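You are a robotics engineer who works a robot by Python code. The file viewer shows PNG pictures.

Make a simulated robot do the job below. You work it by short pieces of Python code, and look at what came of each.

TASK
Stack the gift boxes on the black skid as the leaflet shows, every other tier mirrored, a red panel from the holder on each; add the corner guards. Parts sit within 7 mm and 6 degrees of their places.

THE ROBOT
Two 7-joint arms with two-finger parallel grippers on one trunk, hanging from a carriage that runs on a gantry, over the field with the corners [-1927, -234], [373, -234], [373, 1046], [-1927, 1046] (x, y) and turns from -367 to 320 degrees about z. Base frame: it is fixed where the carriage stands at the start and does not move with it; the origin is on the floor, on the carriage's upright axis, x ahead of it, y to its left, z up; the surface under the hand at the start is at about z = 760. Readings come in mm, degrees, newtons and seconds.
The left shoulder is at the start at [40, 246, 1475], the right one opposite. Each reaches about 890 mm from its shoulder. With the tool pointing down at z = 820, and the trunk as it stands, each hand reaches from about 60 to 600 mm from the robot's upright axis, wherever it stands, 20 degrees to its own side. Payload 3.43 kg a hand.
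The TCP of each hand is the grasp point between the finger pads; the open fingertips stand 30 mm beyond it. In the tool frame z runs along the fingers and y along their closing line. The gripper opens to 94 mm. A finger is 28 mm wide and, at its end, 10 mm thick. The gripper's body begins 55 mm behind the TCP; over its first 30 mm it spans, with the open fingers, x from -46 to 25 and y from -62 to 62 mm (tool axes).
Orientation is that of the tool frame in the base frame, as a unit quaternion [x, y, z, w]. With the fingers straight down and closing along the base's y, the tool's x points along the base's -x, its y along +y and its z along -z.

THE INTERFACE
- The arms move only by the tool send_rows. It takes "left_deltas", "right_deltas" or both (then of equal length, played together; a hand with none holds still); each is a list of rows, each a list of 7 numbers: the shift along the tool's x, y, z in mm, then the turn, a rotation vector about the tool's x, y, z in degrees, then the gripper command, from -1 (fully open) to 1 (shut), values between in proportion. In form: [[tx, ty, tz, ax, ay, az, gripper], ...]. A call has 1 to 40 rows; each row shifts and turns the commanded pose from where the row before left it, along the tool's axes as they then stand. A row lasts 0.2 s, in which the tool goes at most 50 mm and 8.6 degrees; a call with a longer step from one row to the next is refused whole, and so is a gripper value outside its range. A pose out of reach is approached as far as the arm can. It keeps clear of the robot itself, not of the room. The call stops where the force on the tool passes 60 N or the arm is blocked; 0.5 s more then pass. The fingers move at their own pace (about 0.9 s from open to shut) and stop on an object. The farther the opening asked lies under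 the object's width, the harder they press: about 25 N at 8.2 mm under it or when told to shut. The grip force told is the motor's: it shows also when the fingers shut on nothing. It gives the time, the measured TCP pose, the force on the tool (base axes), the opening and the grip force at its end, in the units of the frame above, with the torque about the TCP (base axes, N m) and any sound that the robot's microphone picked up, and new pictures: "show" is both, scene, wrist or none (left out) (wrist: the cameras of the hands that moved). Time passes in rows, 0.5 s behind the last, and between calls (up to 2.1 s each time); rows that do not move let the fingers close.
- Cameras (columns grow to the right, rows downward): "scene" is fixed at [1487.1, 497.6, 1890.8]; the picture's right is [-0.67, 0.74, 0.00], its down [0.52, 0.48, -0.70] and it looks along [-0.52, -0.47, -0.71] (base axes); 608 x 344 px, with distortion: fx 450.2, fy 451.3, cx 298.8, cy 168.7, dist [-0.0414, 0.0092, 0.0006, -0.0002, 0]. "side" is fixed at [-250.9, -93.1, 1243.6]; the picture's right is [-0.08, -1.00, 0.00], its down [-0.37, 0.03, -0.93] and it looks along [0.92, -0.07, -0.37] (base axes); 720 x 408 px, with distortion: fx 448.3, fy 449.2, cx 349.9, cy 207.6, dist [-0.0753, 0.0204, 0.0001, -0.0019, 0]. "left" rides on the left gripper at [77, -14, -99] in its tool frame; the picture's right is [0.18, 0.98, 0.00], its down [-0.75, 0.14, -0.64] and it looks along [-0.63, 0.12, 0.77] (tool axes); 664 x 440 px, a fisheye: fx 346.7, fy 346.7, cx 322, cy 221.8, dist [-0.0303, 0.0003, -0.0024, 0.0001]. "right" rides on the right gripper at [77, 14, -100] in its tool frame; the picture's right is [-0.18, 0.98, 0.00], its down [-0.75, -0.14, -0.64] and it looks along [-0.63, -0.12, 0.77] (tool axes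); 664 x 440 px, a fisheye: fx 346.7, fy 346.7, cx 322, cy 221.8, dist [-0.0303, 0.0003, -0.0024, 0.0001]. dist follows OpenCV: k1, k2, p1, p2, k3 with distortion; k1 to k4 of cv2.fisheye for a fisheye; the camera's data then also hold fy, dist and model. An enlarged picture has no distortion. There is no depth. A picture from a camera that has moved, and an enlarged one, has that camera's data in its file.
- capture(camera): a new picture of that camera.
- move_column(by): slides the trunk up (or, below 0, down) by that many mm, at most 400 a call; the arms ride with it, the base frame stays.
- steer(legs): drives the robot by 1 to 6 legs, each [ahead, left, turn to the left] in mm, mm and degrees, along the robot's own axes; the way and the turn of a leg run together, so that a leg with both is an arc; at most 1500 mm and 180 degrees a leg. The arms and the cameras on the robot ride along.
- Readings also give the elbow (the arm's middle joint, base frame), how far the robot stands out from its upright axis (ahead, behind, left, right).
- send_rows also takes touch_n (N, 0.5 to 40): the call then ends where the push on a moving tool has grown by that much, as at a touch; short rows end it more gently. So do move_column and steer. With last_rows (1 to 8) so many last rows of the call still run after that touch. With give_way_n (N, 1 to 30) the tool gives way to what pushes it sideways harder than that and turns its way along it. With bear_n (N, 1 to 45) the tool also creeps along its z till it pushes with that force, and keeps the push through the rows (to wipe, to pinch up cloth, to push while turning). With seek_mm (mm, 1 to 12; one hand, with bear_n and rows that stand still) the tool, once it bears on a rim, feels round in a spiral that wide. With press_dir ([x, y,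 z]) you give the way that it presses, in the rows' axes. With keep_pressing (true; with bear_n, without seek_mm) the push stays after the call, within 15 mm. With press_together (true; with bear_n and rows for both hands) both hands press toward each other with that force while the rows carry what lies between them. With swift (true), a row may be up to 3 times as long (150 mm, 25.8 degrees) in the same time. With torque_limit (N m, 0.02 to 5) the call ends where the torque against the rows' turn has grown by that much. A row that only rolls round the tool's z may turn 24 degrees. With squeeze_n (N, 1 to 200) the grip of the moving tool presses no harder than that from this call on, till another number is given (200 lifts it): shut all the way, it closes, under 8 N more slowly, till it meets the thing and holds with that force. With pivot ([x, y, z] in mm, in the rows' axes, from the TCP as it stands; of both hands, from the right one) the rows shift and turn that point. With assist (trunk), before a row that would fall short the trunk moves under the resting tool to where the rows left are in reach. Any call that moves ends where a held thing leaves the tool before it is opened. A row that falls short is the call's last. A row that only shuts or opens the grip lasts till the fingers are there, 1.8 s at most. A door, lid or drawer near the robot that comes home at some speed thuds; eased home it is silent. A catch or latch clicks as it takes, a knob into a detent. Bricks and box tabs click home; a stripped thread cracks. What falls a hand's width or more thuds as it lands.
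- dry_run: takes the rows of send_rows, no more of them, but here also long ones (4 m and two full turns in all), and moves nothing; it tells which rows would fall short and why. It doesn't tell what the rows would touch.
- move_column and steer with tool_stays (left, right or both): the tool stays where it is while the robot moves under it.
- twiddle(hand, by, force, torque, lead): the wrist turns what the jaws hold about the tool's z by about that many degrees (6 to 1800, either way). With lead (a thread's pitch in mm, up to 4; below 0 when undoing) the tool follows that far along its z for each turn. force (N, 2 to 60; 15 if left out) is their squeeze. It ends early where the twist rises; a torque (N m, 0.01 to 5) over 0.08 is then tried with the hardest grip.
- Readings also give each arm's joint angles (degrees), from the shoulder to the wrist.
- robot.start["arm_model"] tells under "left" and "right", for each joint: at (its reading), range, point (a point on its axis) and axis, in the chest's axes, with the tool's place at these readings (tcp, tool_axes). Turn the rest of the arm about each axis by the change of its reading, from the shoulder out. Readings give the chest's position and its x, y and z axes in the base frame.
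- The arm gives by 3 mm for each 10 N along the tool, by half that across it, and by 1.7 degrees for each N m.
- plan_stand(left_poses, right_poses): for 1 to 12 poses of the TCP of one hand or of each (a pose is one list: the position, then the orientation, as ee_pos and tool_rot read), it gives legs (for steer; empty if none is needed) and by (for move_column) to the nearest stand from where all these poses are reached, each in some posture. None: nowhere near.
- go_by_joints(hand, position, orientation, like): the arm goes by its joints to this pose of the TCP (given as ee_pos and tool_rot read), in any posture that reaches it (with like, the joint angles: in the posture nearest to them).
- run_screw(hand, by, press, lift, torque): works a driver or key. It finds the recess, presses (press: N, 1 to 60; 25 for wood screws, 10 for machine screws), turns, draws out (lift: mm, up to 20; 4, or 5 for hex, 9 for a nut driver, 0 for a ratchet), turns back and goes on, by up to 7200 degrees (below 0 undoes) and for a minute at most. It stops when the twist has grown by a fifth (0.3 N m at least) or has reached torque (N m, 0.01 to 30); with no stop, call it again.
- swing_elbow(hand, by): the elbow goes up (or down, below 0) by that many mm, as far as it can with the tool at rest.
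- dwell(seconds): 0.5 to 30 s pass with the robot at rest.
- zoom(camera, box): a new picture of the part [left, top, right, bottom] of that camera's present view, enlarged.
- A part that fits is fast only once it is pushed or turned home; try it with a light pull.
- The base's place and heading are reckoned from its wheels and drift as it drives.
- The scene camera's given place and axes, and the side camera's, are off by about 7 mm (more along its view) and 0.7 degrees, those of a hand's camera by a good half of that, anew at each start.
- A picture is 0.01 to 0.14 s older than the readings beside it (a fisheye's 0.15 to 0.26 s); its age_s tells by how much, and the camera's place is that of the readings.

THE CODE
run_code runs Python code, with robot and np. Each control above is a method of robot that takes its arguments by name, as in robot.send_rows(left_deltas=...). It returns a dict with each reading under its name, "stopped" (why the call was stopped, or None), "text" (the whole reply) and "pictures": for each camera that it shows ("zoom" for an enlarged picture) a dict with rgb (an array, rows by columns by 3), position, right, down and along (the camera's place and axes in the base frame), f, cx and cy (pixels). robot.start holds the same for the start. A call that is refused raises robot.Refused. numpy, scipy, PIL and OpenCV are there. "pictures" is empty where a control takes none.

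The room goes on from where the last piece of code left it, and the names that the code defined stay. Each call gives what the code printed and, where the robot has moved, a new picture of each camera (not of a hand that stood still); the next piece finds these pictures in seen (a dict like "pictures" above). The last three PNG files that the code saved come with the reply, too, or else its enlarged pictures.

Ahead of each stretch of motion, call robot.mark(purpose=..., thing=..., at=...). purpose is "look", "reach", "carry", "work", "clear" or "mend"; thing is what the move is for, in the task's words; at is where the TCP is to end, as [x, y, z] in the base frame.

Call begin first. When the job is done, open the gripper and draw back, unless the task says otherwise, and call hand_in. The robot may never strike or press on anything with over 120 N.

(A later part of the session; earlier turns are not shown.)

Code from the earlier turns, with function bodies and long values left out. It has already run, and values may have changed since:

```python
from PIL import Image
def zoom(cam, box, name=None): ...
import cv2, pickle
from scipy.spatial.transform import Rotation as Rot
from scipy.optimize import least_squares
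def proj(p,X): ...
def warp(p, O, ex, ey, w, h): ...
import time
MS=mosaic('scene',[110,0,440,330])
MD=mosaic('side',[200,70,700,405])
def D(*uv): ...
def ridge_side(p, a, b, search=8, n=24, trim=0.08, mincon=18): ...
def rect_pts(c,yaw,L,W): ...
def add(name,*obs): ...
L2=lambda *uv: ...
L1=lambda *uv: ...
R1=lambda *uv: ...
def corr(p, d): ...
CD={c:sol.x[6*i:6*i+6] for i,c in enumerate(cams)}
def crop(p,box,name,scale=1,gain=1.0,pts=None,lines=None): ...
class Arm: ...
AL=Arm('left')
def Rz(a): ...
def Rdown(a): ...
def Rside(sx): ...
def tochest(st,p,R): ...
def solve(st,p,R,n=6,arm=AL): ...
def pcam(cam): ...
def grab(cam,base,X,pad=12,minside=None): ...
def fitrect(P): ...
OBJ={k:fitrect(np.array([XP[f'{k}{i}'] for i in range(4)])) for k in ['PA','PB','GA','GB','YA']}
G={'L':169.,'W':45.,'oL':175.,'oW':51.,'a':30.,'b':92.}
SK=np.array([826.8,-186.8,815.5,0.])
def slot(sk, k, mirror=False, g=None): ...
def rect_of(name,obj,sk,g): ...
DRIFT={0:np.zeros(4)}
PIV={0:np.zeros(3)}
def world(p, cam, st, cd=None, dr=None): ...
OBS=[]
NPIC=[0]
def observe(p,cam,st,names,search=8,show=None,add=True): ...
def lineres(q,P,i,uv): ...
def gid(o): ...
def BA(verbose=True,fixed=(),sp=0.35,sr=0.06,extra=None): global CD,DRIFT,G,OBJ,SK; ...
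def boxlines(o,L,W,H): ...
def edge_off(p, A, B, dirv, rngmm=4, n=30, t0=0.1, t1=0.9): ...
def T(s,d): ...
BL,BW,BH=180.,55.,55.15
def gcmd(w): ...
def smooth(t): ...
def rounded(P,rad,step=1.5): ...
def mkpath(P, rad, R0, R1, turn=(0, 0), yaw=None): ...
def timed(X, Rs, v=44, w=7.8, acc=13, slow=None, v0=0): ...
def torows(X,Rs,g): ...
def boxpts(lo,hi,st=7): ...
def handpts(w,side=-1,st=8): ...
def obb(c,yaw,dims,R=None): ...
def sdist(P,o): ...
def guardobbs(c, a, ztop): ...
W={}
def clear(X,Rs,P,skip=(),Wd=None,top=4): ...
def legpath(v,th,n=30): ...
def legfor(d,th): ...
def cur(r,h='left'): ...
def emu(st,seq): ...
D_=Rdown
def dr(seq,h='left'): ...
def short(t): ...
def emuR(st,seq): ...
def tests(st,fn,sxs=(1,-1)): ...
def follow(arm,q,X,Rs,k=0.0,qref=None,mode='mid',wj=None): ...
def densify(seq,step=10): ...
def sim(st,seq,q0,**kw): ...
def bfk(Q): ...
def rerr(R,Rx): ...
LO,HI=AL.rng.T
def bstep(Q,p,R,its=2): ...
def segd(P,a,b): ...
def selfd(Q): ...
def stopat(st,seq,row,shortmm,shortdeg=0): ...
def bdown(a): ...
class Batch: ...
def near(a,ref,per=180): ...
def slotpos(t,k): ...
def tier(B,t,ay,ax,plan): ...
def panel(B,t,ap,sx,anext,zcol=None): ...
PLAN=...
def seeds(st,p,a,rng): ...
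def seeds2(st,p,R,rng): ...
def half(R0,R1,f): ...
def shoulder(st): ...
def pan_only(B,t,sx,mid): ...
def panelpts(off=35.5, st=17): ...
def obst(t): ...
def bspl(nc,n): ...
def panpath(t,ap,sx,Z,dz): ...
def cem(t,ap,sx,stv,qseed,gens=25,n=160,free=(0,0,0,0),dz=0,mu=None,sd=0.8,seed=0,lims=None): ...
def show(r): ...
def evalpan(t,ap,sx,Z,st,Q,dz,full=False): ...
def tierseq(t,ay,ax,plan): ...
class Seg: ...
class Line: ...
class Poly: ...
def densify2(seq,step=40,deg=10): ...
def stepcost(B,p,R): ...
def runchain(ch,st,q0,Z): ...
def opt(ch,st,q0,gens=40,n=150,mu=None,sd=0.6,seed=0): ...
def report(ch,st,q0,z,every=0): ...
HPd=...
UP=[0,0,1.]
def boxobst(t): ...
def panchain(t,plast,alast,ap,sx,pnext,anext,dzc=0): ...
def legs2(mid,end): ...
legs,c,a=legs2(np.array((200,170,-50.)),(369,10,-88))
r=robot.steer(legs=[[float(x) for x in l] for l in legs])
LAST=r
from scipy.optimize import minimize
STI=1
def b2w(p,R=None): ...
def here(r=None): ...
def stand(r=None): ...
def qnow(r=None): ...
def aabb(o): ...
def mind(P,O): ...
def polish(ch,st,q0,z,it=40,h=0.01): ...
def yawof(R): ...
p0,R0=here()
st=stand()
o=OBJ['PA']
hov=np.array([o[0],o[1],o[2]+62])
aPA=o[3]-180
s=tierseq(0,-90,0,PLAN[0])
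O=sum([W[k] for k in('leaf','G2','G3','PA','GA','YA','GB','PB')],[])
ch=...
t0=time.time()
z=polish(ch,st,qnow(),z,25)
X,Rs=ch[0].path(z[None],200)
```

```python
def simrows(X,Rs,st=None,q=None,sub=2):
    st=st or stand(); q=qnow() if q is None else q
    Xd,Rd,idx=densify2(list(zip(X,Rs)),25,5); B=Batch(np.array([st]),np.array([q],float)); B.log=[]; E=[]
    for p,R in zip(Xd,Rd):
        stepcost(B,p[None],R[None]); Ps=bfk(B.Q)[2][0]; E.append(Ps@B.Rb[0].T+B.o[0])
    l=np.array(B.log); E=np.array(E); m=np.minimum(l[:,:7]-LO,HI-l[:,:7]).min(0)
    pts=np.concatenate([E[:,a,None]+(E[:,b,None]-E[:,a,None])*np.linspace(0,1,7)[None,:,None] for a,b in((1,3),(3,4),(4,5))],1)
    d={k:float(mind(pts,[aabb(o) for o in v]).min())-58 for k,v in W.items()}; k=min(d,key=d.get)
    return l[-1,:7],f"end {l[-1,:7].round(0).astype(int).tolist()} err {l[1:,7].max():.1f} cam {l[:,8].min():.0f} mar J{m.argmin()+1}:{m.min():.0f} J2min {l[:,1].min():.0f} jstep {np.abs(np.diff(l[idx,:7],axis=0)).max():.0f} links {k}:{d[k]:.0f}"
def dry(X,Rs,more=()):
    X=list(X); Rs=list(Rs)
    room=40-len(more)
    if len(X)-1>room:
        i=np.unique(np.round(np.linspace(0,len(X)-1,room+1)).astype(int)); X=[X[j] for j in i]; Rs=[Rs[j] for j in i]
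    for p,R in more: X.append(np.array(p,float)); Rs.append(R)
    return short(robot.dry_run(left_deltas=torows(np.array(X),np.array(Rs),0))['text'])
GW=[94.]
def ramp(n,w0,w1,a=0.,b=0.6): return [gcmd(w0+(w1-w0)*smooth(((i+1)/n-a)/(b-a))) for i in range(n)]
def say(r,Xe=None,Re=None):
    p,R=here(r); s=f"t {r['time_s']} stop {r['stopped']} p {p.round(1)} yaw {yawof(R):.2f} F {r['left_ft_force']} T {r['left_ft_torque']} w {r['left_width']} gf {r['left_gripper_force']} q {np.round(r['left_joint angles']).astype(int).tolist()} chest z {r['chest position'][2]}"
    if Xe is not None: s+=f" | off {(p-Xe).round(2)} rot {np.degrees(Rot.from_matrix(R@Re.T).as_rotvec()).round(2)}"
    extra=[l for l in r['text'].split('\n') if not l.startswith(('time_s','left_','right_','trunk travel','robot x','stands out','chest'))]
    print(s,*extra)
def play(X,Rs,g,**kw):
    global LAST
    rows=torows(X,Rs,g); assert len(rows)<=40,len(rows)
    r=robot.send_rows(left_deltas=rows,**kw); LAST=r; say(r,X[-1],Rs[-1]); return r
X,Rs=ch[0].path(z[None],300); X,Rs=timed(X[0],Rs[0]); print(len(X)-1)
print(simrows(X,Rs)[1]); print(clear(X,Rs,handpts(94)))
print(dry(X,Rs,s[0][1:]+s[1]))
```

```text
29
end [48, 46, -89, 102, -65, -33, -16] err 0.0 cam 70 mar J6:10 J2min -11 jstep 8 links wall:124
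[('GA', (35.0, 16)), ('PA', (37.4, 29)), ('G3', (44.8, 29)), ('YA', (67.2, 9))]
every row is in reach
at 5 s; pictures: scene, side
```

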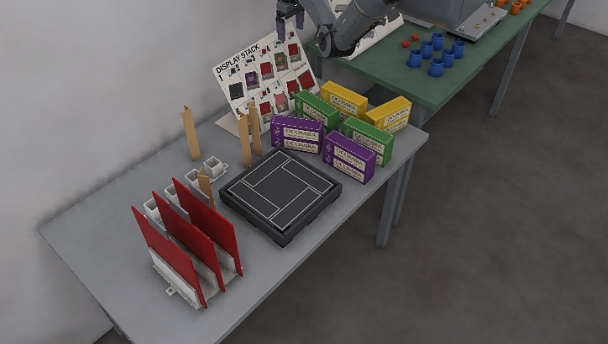

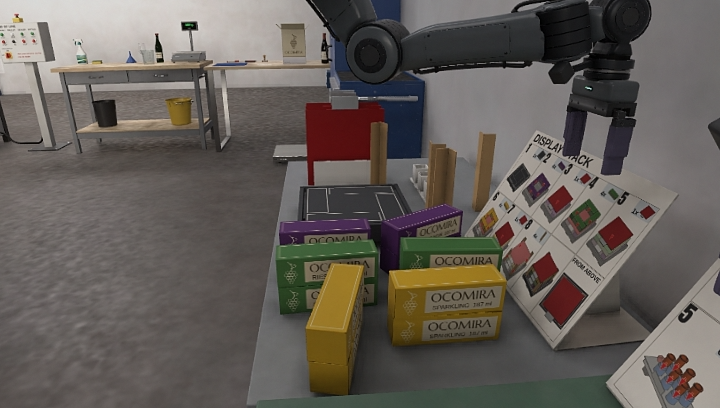

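```python
STORE=[]
def snap(names,cam='left'):
    b=world(pcam(cam),cam,STI); out=[]
    for n in names:
        P=rect_of(n,OBJ,SK,G); seg=np.vstack([P[i]+(P[(i+1)%4]-P[i])*np.linspace(0,1,9)[:,None] for i in range(4)])
        uv=proj(b,seg); H,Wd_=b['rgb'].shape[:2]; ok=(uv[:,0]>0)&(uv[:,0]<Wd_)&(uv[:,1]>0)&(uv[:,1]<(300 if cam in('left','right') else H))
        if ok.sum()<4: continue
        p=grab(cam,b,seg[ok],pad=14 if cam in('left','right') else 5)
        if p is not None: out.append((n,p))
    return out
STORE0=snap(['PA','S2'])
robot.mark(purpose='reach',thing='purple gift box',at=[604,-315,858])
r=play(X,Rs,ramp(len(X)-1,94,78,0.3,0.8)); print(r['text'])
```

```text
t 10.8 stop None p [ 604.  -315.8  932.4] yaw -61.49 F [-0.4, 0.2, 0.3] T [0.01, -0.04, 0.03] w 77.8 gf 0.1 q [48, 46, -88, 102, -65, -34, -16] chest z 1475.9 | off [ 0.34 -0.31  0.63] rot [ 0.03 -0.18  0.06] left joints allow a turn about the tool's z of: [180.0, -200.0]
time_s: 10.8
left_ee_pos: [604.0, -315.8, 932.4]
left_tool_rot: [0.859, -0.511, 0.001, -0.002]
left_ft_force: [-0.4, 0.2, 0.3]
left_ft_torque: [0.01, -0.04, 0.03]
left_width: 77.8
left_gripper_force: 0.1
left_joint angles: [48.0, 46.1, -88.2, 102.2, -65.4, -33.5, -16.0]
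left_elbow: [840.0, -195.3, 1302.7]
right_ee_pos: [-31.2, -433.5, 1076.3]
right_tool_rot: [0.689, 0.725, 0.0, 0.0]
right_ft_force: [-1.1, 0.1, -0.2]
right_ft_torque: [0.03, -0.01, -0.02]
right_width: 94.0
right_gripper_force: 0.0
right_joint angles: [73.0, 67.8, -92.1, 99.2, -73.3, -9.1, 120.2]
right_elbow: [-170.9, -201.7, 1426.2]
left joints allow a turn about the tool's z of: [180.0, -200.0]
trunk travel left (down, up): [-628.0, 153.0]
robot x, y, heading: [366.3, 18.3, -87.2]
stands out: [489.0, 94.0, 539.0, 617.0]
chest position: [363.7, 13.5, 1475.9]
chest axes: [[0.0491, -0.9988, 0.0], [0.9988, 0.0491, 0.0], [0.0, 0.0, 1.0]]
at 11 s; pictures: scene, left, side, 189_zoom.png, 190_zoom.png
```

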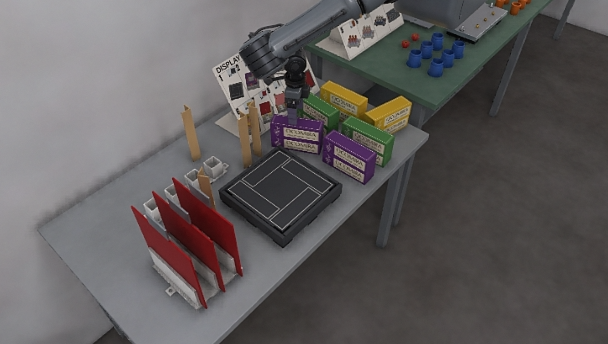

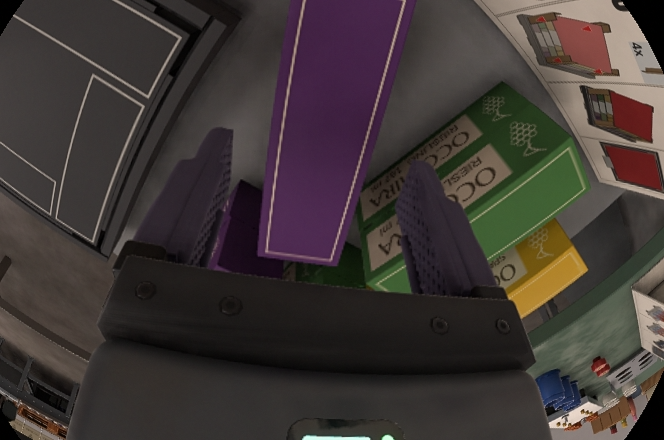

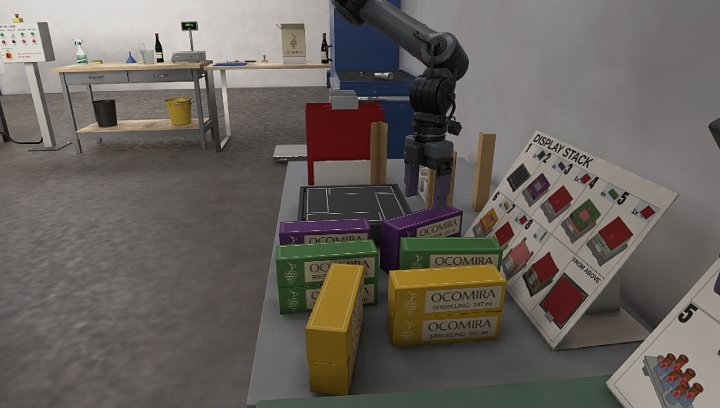

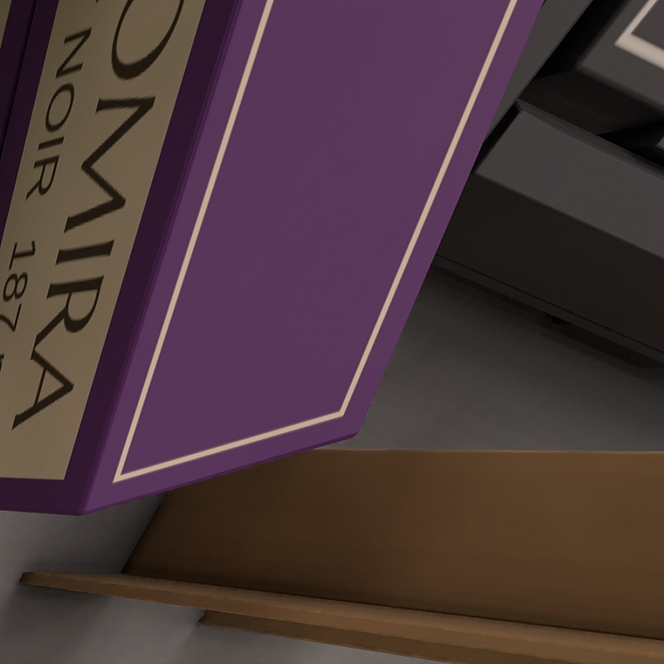

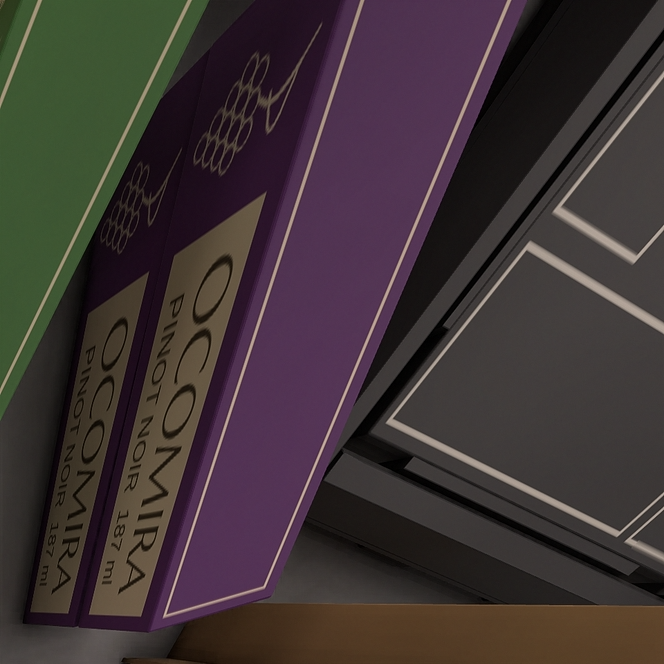

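```python
def tiny(): Image.fromarray(np.zeros((2,2,3),np.uint8)).save('none.png')
def observe(p,cam,st,names,search=8,show=None,add=True,smm=None,q=None,rects=None):
    q=q or world(p,cam,st); NPIC[0]+=1; out=[]; meta={k:v for k,v in p.items() if k not in('rgb','_g')}
    H,Wd_=p['rgb'].shape[:2]; pyr={}
    for n in names:
        P=rects[n] if rects else rect_of(n,OBJ,SK,G); lw=1.9 if n[0]=='S' else 1.3
        for i in range(4):
            seg=P[i]+(P[(i+1)%4]-P[i])*np.linspace(0,1,61)[:,None]; ok=((seg-q['position'])@q['along'])>15
            uv=proj(q,seg); ok&=(uv[:,0]>3)&(uv[:,0]<Wd_-3)&(uv[:,1]>3)&(uv[:,1]<H-3)
            if ok.sum()<8: continue
            a,b=uv[ok][0],uv[ok][-1]
            if np.linalg.norm(a-b)<22: continue
            m=seg[ok].mean(0); e=P[(i+2)%4]-P[(i+1)%4]; e/=np.linalg.norm(e); d=(b-a)/np.linalg.norm(b-a); v=np.diff(proj(q,[m,m+e]),axis=0)[0]; ppm=abs(v[0]*d[1]-v[1]*d[0])
            k=max(1,int(np.ceil(ppm*lw/4.5)))
            if k not in pyr: pyr[k]=dict(rgb=p['rgb'] if k==1 else cv2.resize(p['rgb'][:H//k*k,:Wd_//k*k],(Wd_//k,H//k),interpolation=cv2.INTER_AREA))
            r=ridge_side(pyr[k],(a+.5)/k-.5,(b+.5)/k-.5,search=search if smm is None else max(3,smm*ppm/k))
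            if r is None or r[1]<0.28: continue
            out.append(dict(cam=cam,st=st,p=meta,name=n,side=i,uv=(r[0]+.5)*k-.5,w=r[1],pic=NPIC[0]))
    if add: OBS.extend(out)
    if show:
        im=p['rgb'].copy()
        for n in names:
            P=rects[n] if rects else rect_of(n,OBJ,SK,G)
            for i in range(4):
                seg=P[i]+(P[(i+1)%4]-P[i])*np.linspace(0,1,21)[:,None]; seg=seg[((seg-q['position'])@q['along'])>15]
                if len(seg)>1: cv2.polylines(im,[(np.clip(proj(q,seg),-3000,3000)*16).astype(np.int32)],False,(0,255,255),1,cv2.LINE_AA,4)
        for o in out: cv2.line(im,tuple((o['uv'][0]*16).astype(int)),tuple((o['uv'][1]*16).astype(int)),(255,0,0),1,cv2.LINE_AA,4)
        Image.fromarray(im).save(show)
    return out
STORE1=snap(['PA','GA','YA','S0','S1','S2'])
for j,(n,p) in enumerate([s_ for s_ in STORE1 if s_[0] in('PA','GA','S1')]):
    o=observe(p,'left',1,[n],smm=4,show=f'z{j+1}.png',add=False); print(n,[(a['side'],round(a['w'],2)) for a in o])
```

```text
PA [(0, 1.0), (2, 1.0)]
GA [(3, 0.46)]
S1 [(0, 0.83), (2, 1.0), (3, 1.0)]
at 11 s; pictures: z1.png, z2.png, z3.png
```

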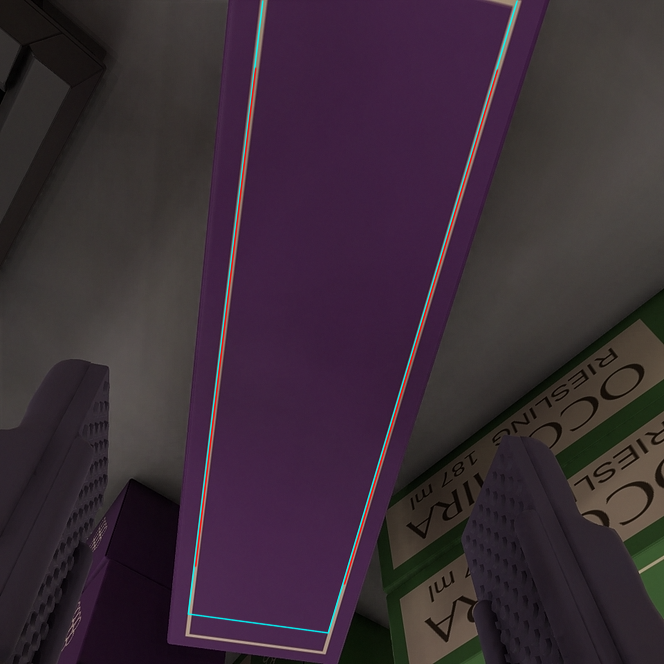

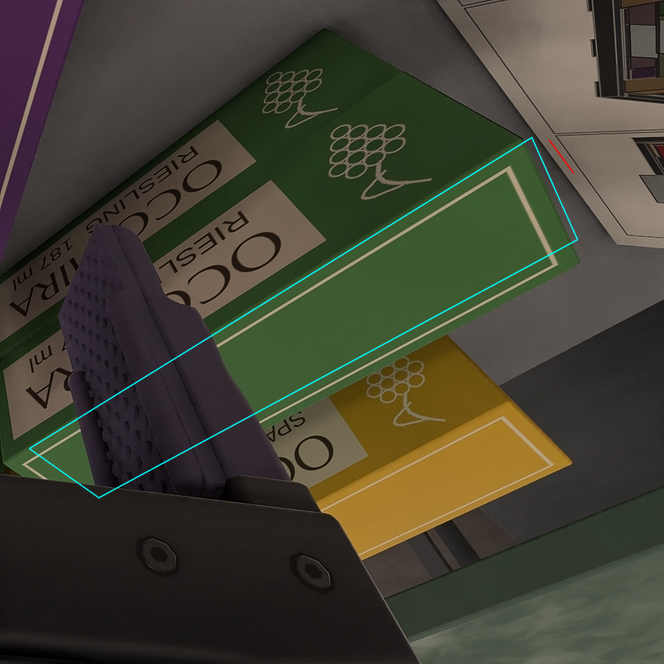

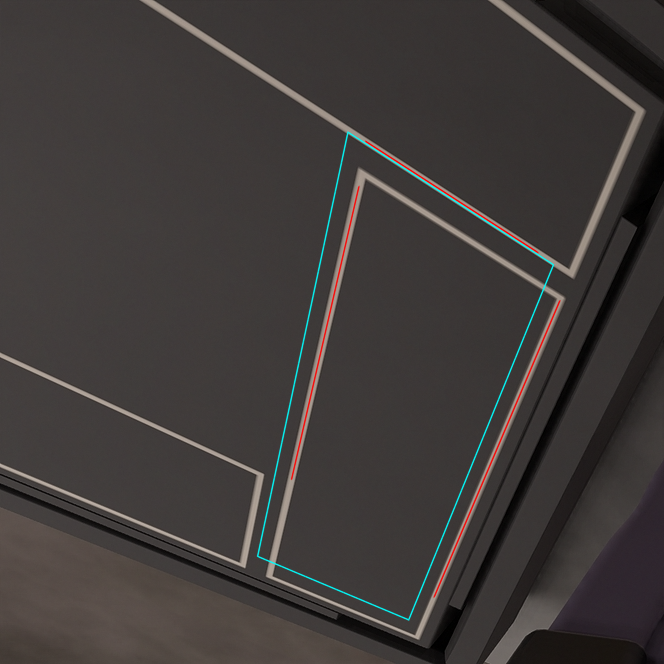

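```python
P1d=dict(STORE1)
cor=[('S1',0,(362,174)),('S1',1,(270,576)),('S1',2,(418,637)),('S1',3,(562,299)),('GA',0,(510,168)),('GA',3,(555,264)),('PA',1,(186,635)),('PA',2,(326,652))]
def f(d): return np.concatenate([proj(world(P1d[n],'left',1,CD,{1:d}),rect_of(n,OBJ,SK,G)[i])[0]-uv for n,i,uv in cor])
so=least_squares(f,np.zeros(4)); print(so.x,so.fun.round(1)); DRIFT[1]=so.x
for n,p in STORE0+STORE1:
    o=observe(p,'left',1,[n],smm=2.0); print(n,[(a['side'],round(a['w'],2)) for a in o])
BA(); tiny(); print(here(),stand())
```

```text
[ 5.62 -6.93 -0.35 -0.16] [ 0.3 -0.5  0.7  0.6 -0.   0.2 -1.  -1.  -1.1  0.2  1.1  0.2  1.8 -0.1 -1.6  0.6]
PA []
S2 [(0, 0.83), (1, 0.83), (3, 0.79)]
PA [(0, 1.0), (1, 1.0), (2, 1.0)]
GA [(0, 0.71), (1, 0.29), (2, 0.67), (3, 1.0)]
YA [(0, 1.0), (2, 0.83), (3, 1.0)]
S0 [(0, 1.0), (2, 1.0), (3, 1.0)]
S1 [(0, 1.0), (1, 1.0), (2, 1.0), (3, 1.0)]
S2 [(0, 1.0), (1, 1.0), (2, 1.0), (3, 1.0)]
scene [-2.61  4.59 -2.13 -0.96  0.06  0.71] +- [3.36 2.21 4.59 0.03 0.12 0.12] rms 0.48
side [-0.21 -0.2   3.49 -0.24  0.12  0.22] +- [2.29 2.32 2.63 0.01 0.16 0.06] rms 0.36
left [-1.56  2.31 -0.24 -0.07  0.25  0.06] +- [0.59 1.59 1.9  0.06 0.12 0.14] rms 0.44
right [ 2.43 -2.49 -1.17 -0.1   0.53  0.  ] +- [1.81 1.96 2.2  0.07 0.12 0.14] rms 0.19
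SK [ 827.5  -184.49  816.     -0.04] +- [1.61 1.51 2.66 0.17]
{'L': 168.64, 'W': 44.06, 'oL': 174.96, 'oW': 50.61, 'a': 29.58, 'b': 91.72}
PA [ 604.14 -314.76  869.78  118.43] [1.48 1.52 2.59 0.17]
PB [ 574.46 -105.87  869.74   90.93] [0.96 0.93 2.59 0.17]
GA [ 472.75 -335.24  869.71   85.43] [1.46 1.54 2.59 0.17]
GB [ 471.03 -106.22  869.7    93.42] [0.89 0.88 2.59 0.17]
YA [ 361.41 -296.95  869.73   91.59] [1.4  1.46 2.59 0.17]
YB [ 326.42 -119.21  869.73  166.41] [1.04 1.01 2.59 0.17]
drift {0: array([0., 0., 0., 0.]), 1: array([ 6.13, -6.53,  0.01, -0.09])} {0: array([0., 0., 0., 0.]), 1: array([1.95, 1.96, 0.42, 0.09])}
outliers []
groups [[ 0.01  0.03 -0.01 -0.    0.01  0.01]
 [-0.03  0.01 -0.01 -0.07  0.01 -0.  ]
 [ 0.   -0.01  0.02  0.07 -0.01 -0.01]
 [ 0.03 -0.03 -0.01 -0.    0.01  0.  ]]
(array([ 609.59, -322.73,  932.41]), array([[ 0.48, -0.88,  0.  ],
       [-0.88, -0.48,  0.  ],
       [-0.  , -0.  , -1.  ]])) (np.float64(369.8304697904556), np.float64(6.96749295593676), np.float64(-87.27997962468932), np.float64(1475.9123685294949))
at 11 s; pictures: none, as the robot has not moved
```

```python
GD=12.
o=OBJ['PA']; p0,R0=here(); pg=np.array([o[0],o[1],o[2]-GD]); Rg=D_(o[3]-180)
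X,Rs=mkpath([p0,[pg[0],pg[1],pg[2]+48],pg],[(20,15)],R0,Rg,turn=(0,40)); X,Rs=timed(X,Rs,v=25,acc=9)
print(len(X)-1,clear(X,Rs,handpts(78)))
g=[gcmd(78)]*(len(X)-1)+[1.0]; X=np.vstack([X,X[-1:]]); Rs=np.concatenate([Rs,Rs[-1:]])
robot.mark(purpose='reach',thing='purple gift box',at=[float(v) for v in pg])
r=play(X,Rs,g)
```

```text
6 [('PA', (10.7, 3)), ('PA2', (15.8, 6)), ('G3', (31.2, 3)), ('skid', (34.2, 6))]
t 13.7 stop None p [ 603.2 -315.   859.1] yaw -61.43 F [-1.1, -0.4, -0.1] T [-0.26, -0.12, -0.09] w 60.2 gf 24.6 q [42, 41, -91, 90, -53, -34, -26] chest z 1475.9 | off [-0.94 -0.26  1.34] rot [ 0.14 -0.22  0.14] left joints allow a turn about the tool's z of: [170.0, -360.0]
at 14 s; pictures: scene, left, side
```

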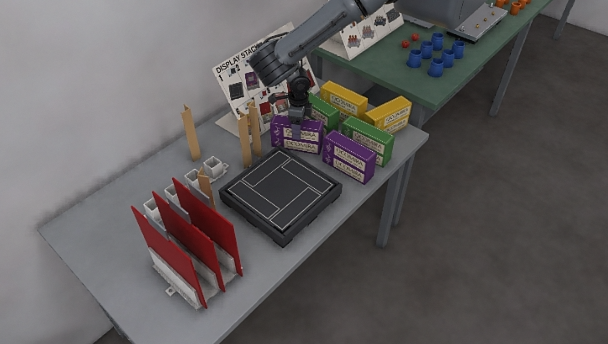

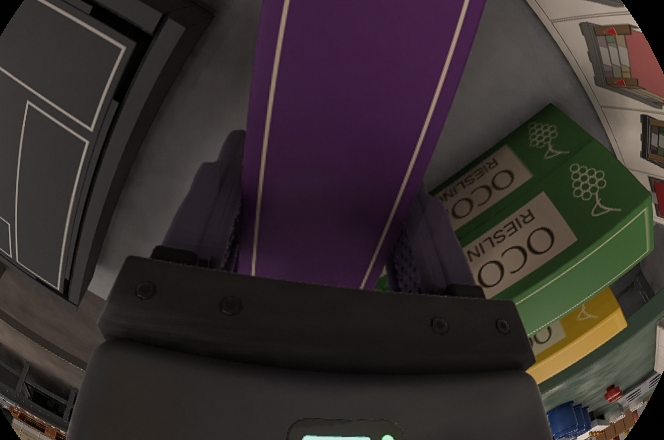

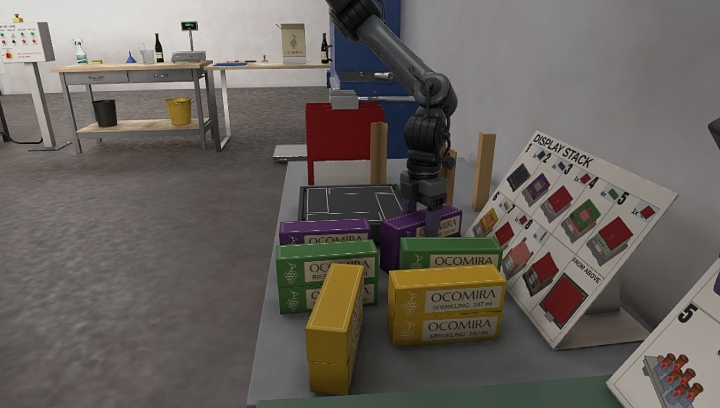

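```python
a=zoom('side',[385,160,485,250],'z1.png'); b=zoom('scene',[265,80,345,150],'z2.png'); c=zoom('left',[130,60,530,320],'z3.png')
print(robot.dwell(seconds=0.5)['text'][:330])
```

```text
time_s: 14.2
left_ee_pos: [597.6, -308.2, 859.1]
left_tool_rot: [0.86, -0.51, 0.001, -0.002]
left_ft_force: [0.4, 0.0, 0.7]
left_mean force: [-0.07, -0.08, 0.49]
left_ft_torque: [0.23, 0.11, 0.02]
left_width: 60.2
left_gripper_force: 24.8
left_joint angles: [42.3, 41.1, -91.3, 90.5, -53.3, -34.2, -26.0]
left_elbow: [821.3, -188.
at 14 s; pictures: scene, side, z1.png, z2.png, z3.png
```

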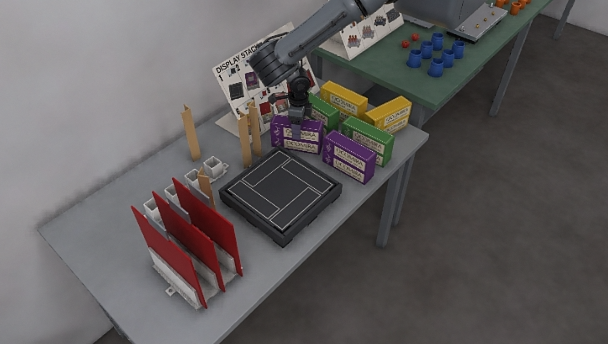

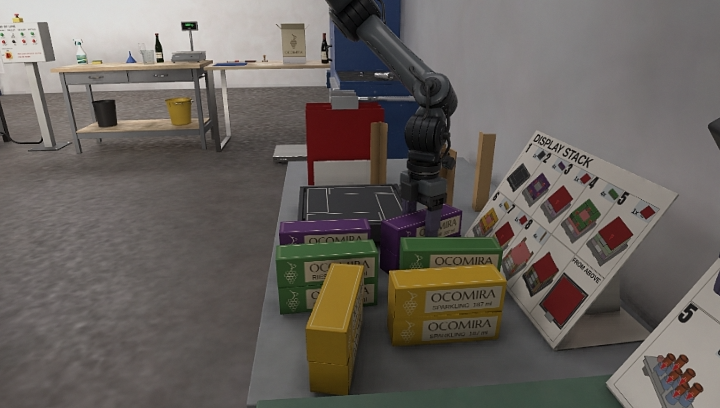

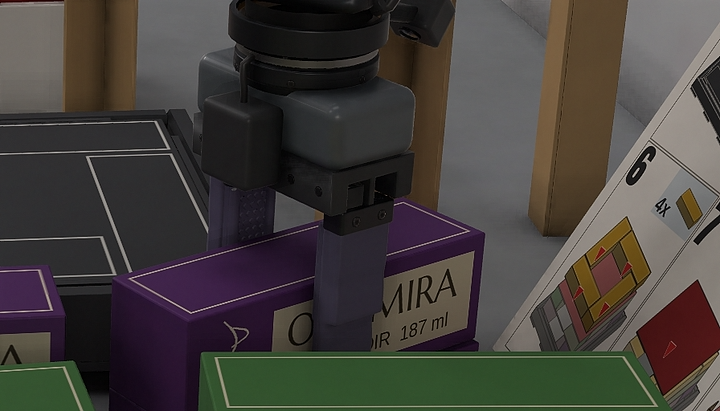

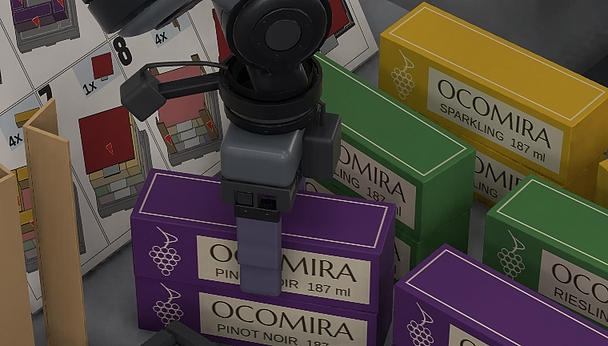

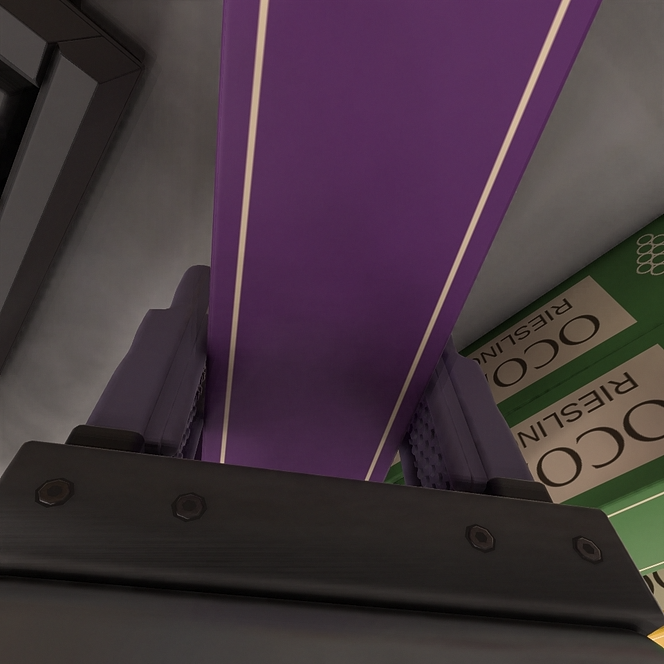

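```python
MDc=corr(MD,CD['side']); MSc=corr(MS,CD['scene'])
p=np.array(robot.start['left_ee_pos']); s_=0.12
im,_=warp(MDc,p+[-14,75,75],[0,-s_,0],[0,0,-s_],int(150/s_),int(115/s_)); im=np.clip(im*2.6,0,255).astype(np.uint8)
for y in(-47,47,0): x=int((75-y)/s_); cv2.line(im,(x,0),(x,im.shape[0]),(0,255,255),1)
for z in(0,-30,55): v=int((75-z)/s_); cv2.line(im,(0,v),(im.shape[1],v),(0,255,255),1)
Image.fromarray(im).save('z1.png')
crop(MDc,[1660,170,2240,560],'z2.png',2,2.6);
```

```text
at 14 s; pictures: z1.png, z2.png
```

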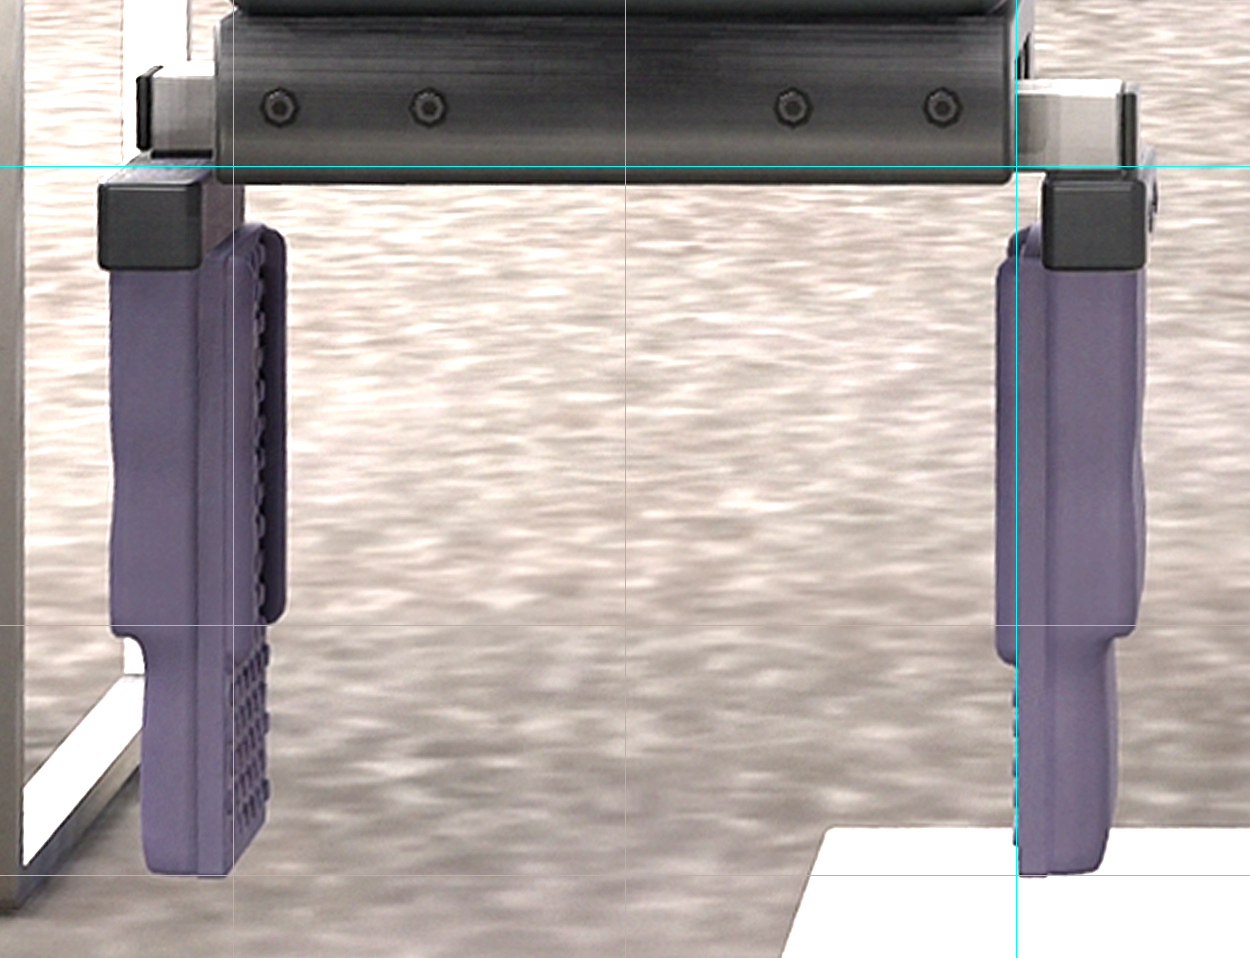

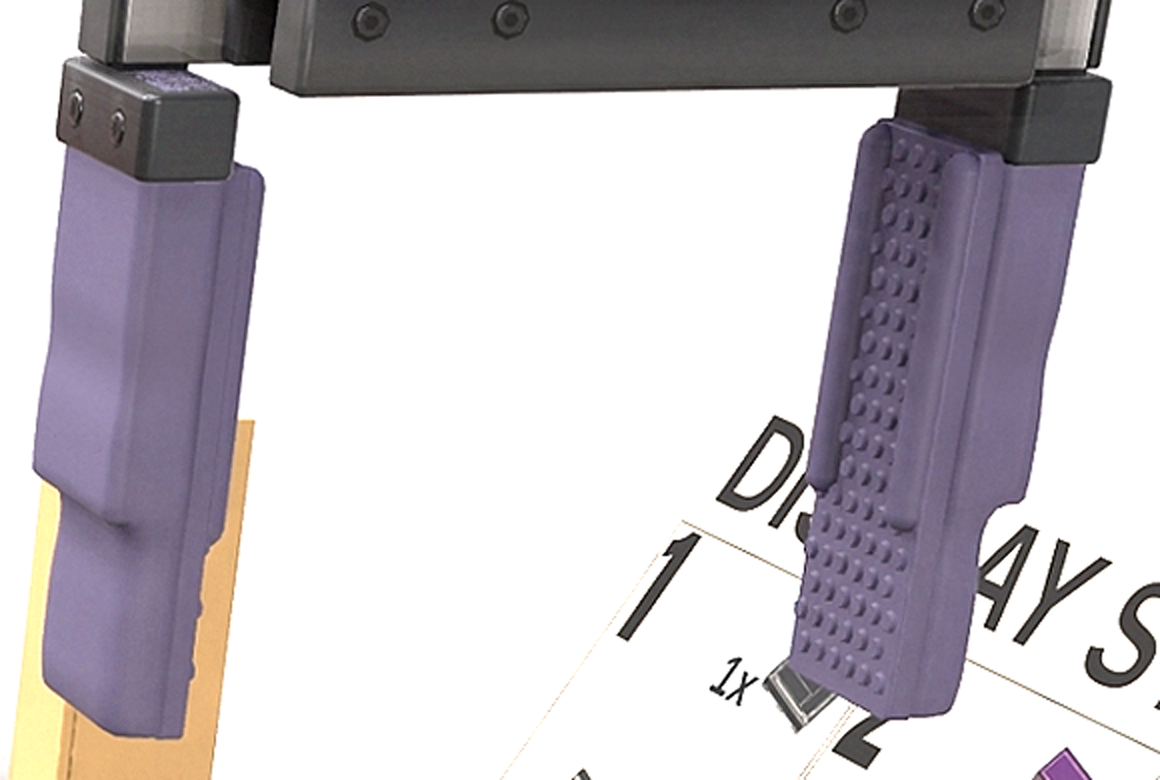

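```python
LAST=robot.dwell(seconds=0.5) if False else LAST
def obs_now(names,cams_=('left',),smm=2.0):
    out=[]
    for cam in cams_:
        for n,p in snap(names,cam): out+=observe(p,cam,STI if cam=='left' else 0,[n],smm=smm)
    return out
o=obs_now(['GA','YA','S1','S2']); print([(a['name'],a['side']) for a in o]); BA(verbose=False)
def fitbox(o0,cams_=('scene','side','left'),dof=6,smm=2.5,R0=None,show=None,quiet=False):
    # pose of one box's top outline, from the cameras as they stand
    o0=np.array(o0,float); R0=Rz(o0[3]) if R0 is None else R0; loc=rect_pts([0,0,0],0,G['L'],G['W']); x=np.zeros(6)
    corners=lambda x: o0[:3]+x[:3]+loc@(Rot.from_rotvec(np.radians(x[3:])).as_matrix()@R0).T
    OBJ['_']=o0; pics=[(c,p) for c in cams_ for n,p in snap(['_'],c)]; del OBJ['_']
    for rnd in range(2):
        ob=[]
        for j,(c,p) in enumerate(pics):
            st=STI if c=='left' else 0; q=world(p,c,st); ob+=[(q,a) for a in observe(p,c,st,['B'],smm=smm if rnd==0 else 1.5,add=False,rects={'B':corners(x)},show=f'z{j+1}.png' if show and rnd else None)]
        pri=np.array([5,5,5,2,2,3]) if dof==6 else np.array([5,5,0.3,.02,.02,3])
        def f(x):
            P=corners(x); return np.concatenate([lineres(q,P,a['side'],a['uv'])*np.linalg.norm(P.mean(0)-q['position'])*np.sqrt(a['w'])/(0.35 if a['cam']=='left' else 0.15) for q,a in ob]+[x/pri])
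        so=least_squares(f,x,loss='soft_l1',f_scale=1.5); x=so.x
    sd=np.sqrt(np.diag(np.linalg.inv(so.jac.T@so.jac))); R=Rot.from_rotvec(np.radians(x[3:])).as_matrix()@R0
    if not quiet: print('  box',(o0[:3]+x[:3]).round(2),'yaw',round(yawof(R),2),'tilt',x[3:5].round(2),'sd',sd.round(1),'seen',''.join(a['cam'][:2]+str(a['side'])+' ' for q,a in ob),'max res',np.abs(so.fun).max().round(1))
    return o0[:3]+x[:3],R
c,Rb=fitbox(OBJ['PA']); p0,R0=here(); print('in hand',R0.T@(c-p0),'TCP',p0,yawof(R0))
def heldpts(gd,st=9): return boxpts([-BL/2,-BW/2,-gd],[BL/2,BW/2,BH-gd],st)
q=slotpos(0,2); hovz=q[2]+BH-GD+30
X,Rs=mkpath([p0,p0+[0,0,34],[700,-255,895],[q[0],q[1],hovz+3],[q[0],q[1],hovz-8]],[(20,30),(70,60),(25,9)],R0,D_(SK[3]),turn=(25,25)); X,Rs=timed(X,Rs)
print(len(X)-1,simrows(X,Rs)[1]); print('hand',clear(X,Rs,handpts(60),skip=['PA'])); print('box',clear(X[2:],Rs[2:],heldpts(GD),skip=['PA'],top=6)); tiny()
```

```text
[('GA', 0), ('GA', 2), ('S1', 0), ('S1', 1), ('S1', 2), ('S1', 3), ('S2', 0), ('S2', 1), ('S2', 2)]
  box [ 605.53 -313.33  870.4 ] yaw 118.37 tilt [-0.06  0.13] sd [0.1 0.1 0.1 0.1 0.2 0.1] seen sc0 sc1 sc2 sc3 si0 si1 si2 si3 le0 le2  max res 1.7
in hand [  0.84  -1.53 -11.23] TCP [ 603.83 -313.3   859.16] -61.39896773243295
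13 end [33, 66, -81, 94, -45, -22, 14] err 0.0 cam 153 mar J5:26 J2min 41 jstep 5 links G2:76
hand [('G3', (13.7, 5)), ('PA2', (14.4, 0)), ('G2', (33.2, 13)), ('skid', (35.9, 13))]
box [('PB', (8.6, 3)), ('G3', (18.2, 4)), ('skid', (22.7, 11)), ('PA2', (25.7, 0)), ('GA', (32.4, 0)), ('PB2', (33.6, 0))]
at 14 s; pictures: none, as the robot has not moved
```

```python
best=None
for via in([650,-262,935],[670,-250,935],[690,-245,935]):
  for t0_ in(40,70):
    X,Rs=mkpath([p0,p0+[0,0,72],via,[q[0],q[1],930],[q[0],q[1],q[2]+BH-GD+22]],[(45,35),(35,60),(45,35)],R0,D_(SK[3]),turn=(t0_,35)); X,Rs=timed(X,Rs)
    a=clear(X[3:],Rs[3:],handpts(60),skip=['PA','PA2'],top=2); b=clear(X[3:],Rs[3:],heldpts(GD),skip=['PA','PA2','skid'],top=3); print(via,t0_,len(X)-1,a,b)
    m=min(a[0][1][0],b[0][1][0])
    if best is None or m>best[0]: best=(m,X,Rs)
m,X,Rs=best; print(m,simrows(X,Rs)[1]); d=dry(X,Rs); print(d)
if m>=22 and d.startswith('every'):
    robot.mark(purpose='carry',thing='purple gift box',at=[float(q[0]),float(q[1]),float(q[2]+BH-GD)])
    r=play(X,Rs,1.0); del W['PA']
    p0,R0=here(); c,Rb=fitbox(np.r_[p0+R0@[0.8,-1.5,-11.2],yawof(R0)],smm=3); print('in hand',R0.T@(c-p0),'yaw',yawof(Rb)-yawof(R0)); tiny()
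```

```text
[650, -262, 935] 40 14 [('G3', (33.0, 6)), ('G2', (33.2, 10))] [('PB', (20.9, 2)), ('G3', (28.5, 3)), ('GA', (30.6, 0))]
[650, -262, 935] 70 15 [('G2', (33.2, 11)), ('G3', (33.3, 7))] [('PB', (20.0, 1)), ('G3', (23.3, 4)), ('GA', (33.8, 0))]
[670, -250, 935] 40 14 [('G2', (33.2, 10)), ('G3', (34.5, 9))] [('PB', (20.4, 2)), ('GA', (31.0, 0)), ('G3', (32.6, 3))]
[670, -250, 935] 70 15 [('G2', (33.2, 11)), ('G3', (34.5, 10))] [('PB', (20.2, 1)), ('G3', (30.8, 4)), ('GA', (34.1, 0))]
[690, -245, 935] 40 14 [('G2', (33.2, 10)), ('G3', (34.6, 9))] [('PB', (20.2, 2)), ('G3', (28.4, 3)), ('GA', (31.3, 0))]
[690, -245, 935] 70 15 [('G2', (33.2, 11)), ('G3', (34.7, 10))] [('PB', (20.4, 2)), ('G3', (31.2, 4)), ('GA', (34.4, 0))]
20.9 end [34, 66, -83, 94, -45, -22, 14] err 0.0 cam 152 mar J5:20 J2min 41 jstep 7 links G2:76
every row is in reach
at 14 s; pictures: scene, side
```

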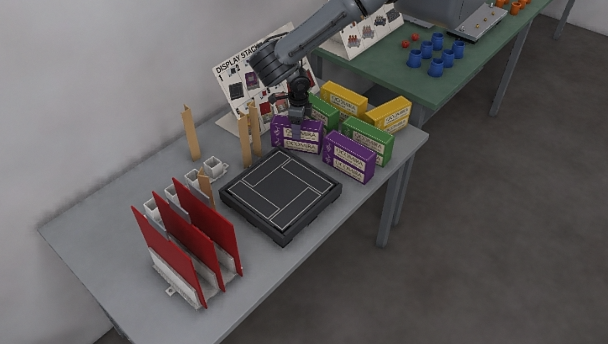

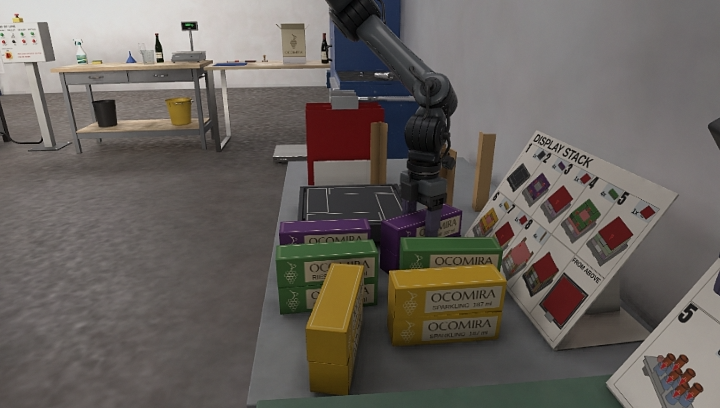

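```python
X,Rs=mkpath([p0,p0+[0,0,72],[670,-250,935],[q[0],q[1],930],[q[0],q[1],q[2]+BH-GD+22]],[(45,35),(35,60),(45,35)],R0,D_(SK[3]),turn=(45,35)); X,Rs=timed(X,Rs)
robot.mark(purpose='carry',thing='purple gift box',at=[float(q[0]),float(q[1]),float(q[2]+BH-GD)])
r=play(X,Rs,1.0); del W['PA']
p0,R0=here(); c,Rb=fitbox(np.r_[p0+R0@[0.8,-1.5,-11.2],yawof(R0)],smm=3); print('in hand',R0.T@(c-p0),'yaw',yawof(Rb)-yawof(R0))
o=obs_now(['S0','S3','S1']); print([(a['name'],a['side']) for a in o]); tiny()
```

```text
t 17.6 stop None p [ 798.7 -276.   878.6] yaw -0.18 F [0.3, 0.6, -3.3] T [0.01, 0.01, 0.04] w 60.2 gf 25.2 q [34, 66, -82, 93, -45, -22, 13] chest z 1475.0 | off [ 0.94 -0.56 -3.33] rot [-0.11  0.57 -0.14] left joints allow a turn about the tool's z of: [200.0, -170.0]
  box [ 800.72 -273.63  888.09] yaw -0.84 tilt [-0.23  0.9 ] sd [0.7 0.6 1.  0.4 0.1 0.2] seen sc0 sc1 sc2 sc3 si0 si2 le2  max res 5.5
in hand [ 1.95 -2.36 -9.55] yaw -0.6653195283566178
[('S0', 0), ('S0', 3), ('S1', 0), ('S1', 2)]
at 18 s; pictures: scene, left, side
```

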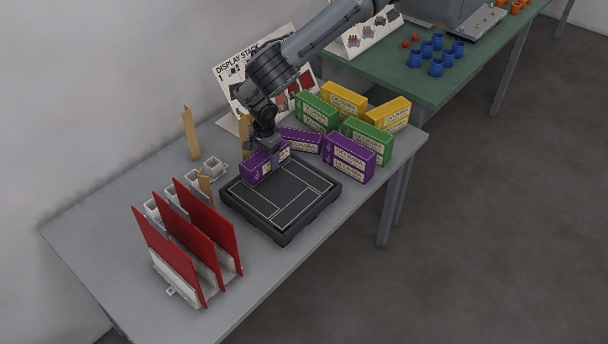

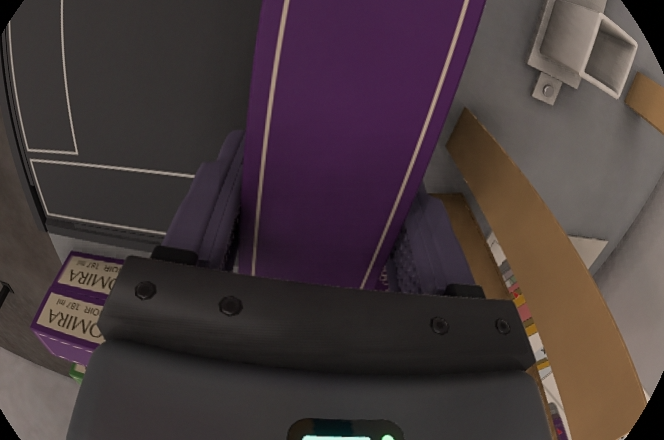

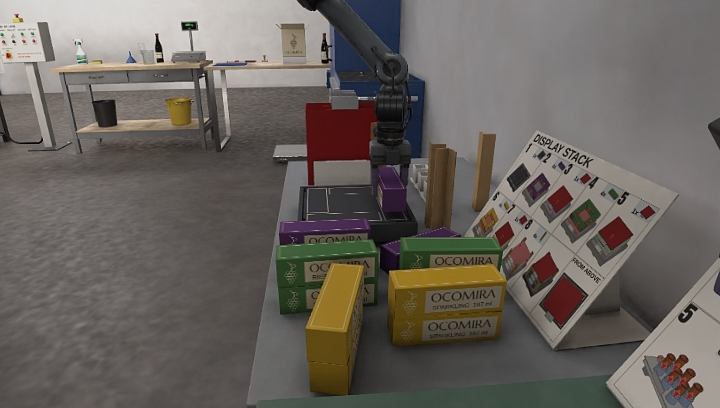

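```python
BA()
p0,R0=here(); c,Rb=fitbox(np.r_[p0+R0@[1.5,-2,-10.5],yawof(R0)],cams_=('scene','side'),smm=3,show=True); print('TCP',p0,'in hand',R0.T@(c-p0),'yaw',yawof(Rb)-yawof(R0),'target',slotpos(0,2))
c2,Rb2=fitbox(np.r_[c,yawof(Rb)],cams_=('scene','side','left'),smm=2,R0=Rb)
```

```text
scene [-8.42  0.1  10.21 -0.96  0.41  1.06] +- [2.36 2.04 3.01 0.03 0.09 0.09] rms 0.48
side [-7.71 -1.21  6.84 -0.24  0.58  0.41] +- [1.64 2.44 1.9  0.01 0.11 0.05] rms 0.36
left [-0.88  1.92 -1.2  -0.07 -0.09  0.47] +- [0.44 1.7  2.   0.04 0.07 0.09] rms 0.51
right [ 6.31 -5.53 -3.97 -0.1   0.22  0.37] +- [1.09 1.91 2.15 0.07 0.1  0.11] rms 0.19
SK [ 822.1  -185.71  819.01   -0.52] +- [0.88 0.95 2.63 0.12]
{'L': 167.29, 'W': 43.71, 'oL': 173.57, 'oW': 50.2, 'a': 29.35, 'b': 90.99}
PA [ 599.42 -313.03  872.39  117.94] [0.95 0.87 2.61 0.12]
PB [ 571.76 -105.57  872.35   90.44] [0.66 0.63 2.61 0.12]
GA [ 468.91 -332.23  872.33   84.93] [1.01 0.88 2.61 0.12]
GB [ 469.16 -105.02  872.32   92.92] [0.69 0.62 2.61 0.12]
YA [ 358.8  -293.29  872.35   91.1 ] [1.01 0.87 2.62 0.12]
YB [ 325.61 -116.69  872.35  165.92] [0.82 0.72 2.61 0.12]
drift {0: array([0., 0., 0., 0.]), 1: array([ 0.77, -2.05,  0.6 , -0.09])} {0: array([0., 0., 0., 0.]), 1: array([1.21, 1.07, 0.46, 0.08])}
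outliers []
groups [[ 0.04  0.12  0.18 -0.04 -0.04  0.02]
 [-0.07 -0.14  0.2  -0.05  0.04 -0.03]
 [-0.32  0.83  0.61  0.03  0.06 -0.08]
 [ 1.29 -0.52 -0.75  0.09  0.03 -0.03]
 [-0.34 -0.07 -0.36 -0.02 -0.11  0.32]
 [ 0.06 -0.06 -0.03 -0.    0.01  0.01]]
  box [ 796.9  -272.63  893.12] yaw -0.96 tilt [-0.27  0.51] sd [0.1 0.1 0.1 0.2 0.  0.1] seen sc0 sc1 sc2 sc3 si0 si1 si2 si3  max res 0.9
TCP [ 792.73 -273.32  879.1 ] in hand [  4.02  -0.68 -14.06] yaw -0.7512885628572424 target [ 791.93 -276.43  819.01]
  box [ 797.01 -272.68  892.99] yaw -0.92 tilt [-0.06 -0.01] sd [0.1 0.1 0.1 0.2 0.1 0.1] seen sc0 sc1 sc2 sc3 si0 si1 si2 si3 le0 le2  max res 0.8
at 18 s; pictures: z1.png, z2.png
```

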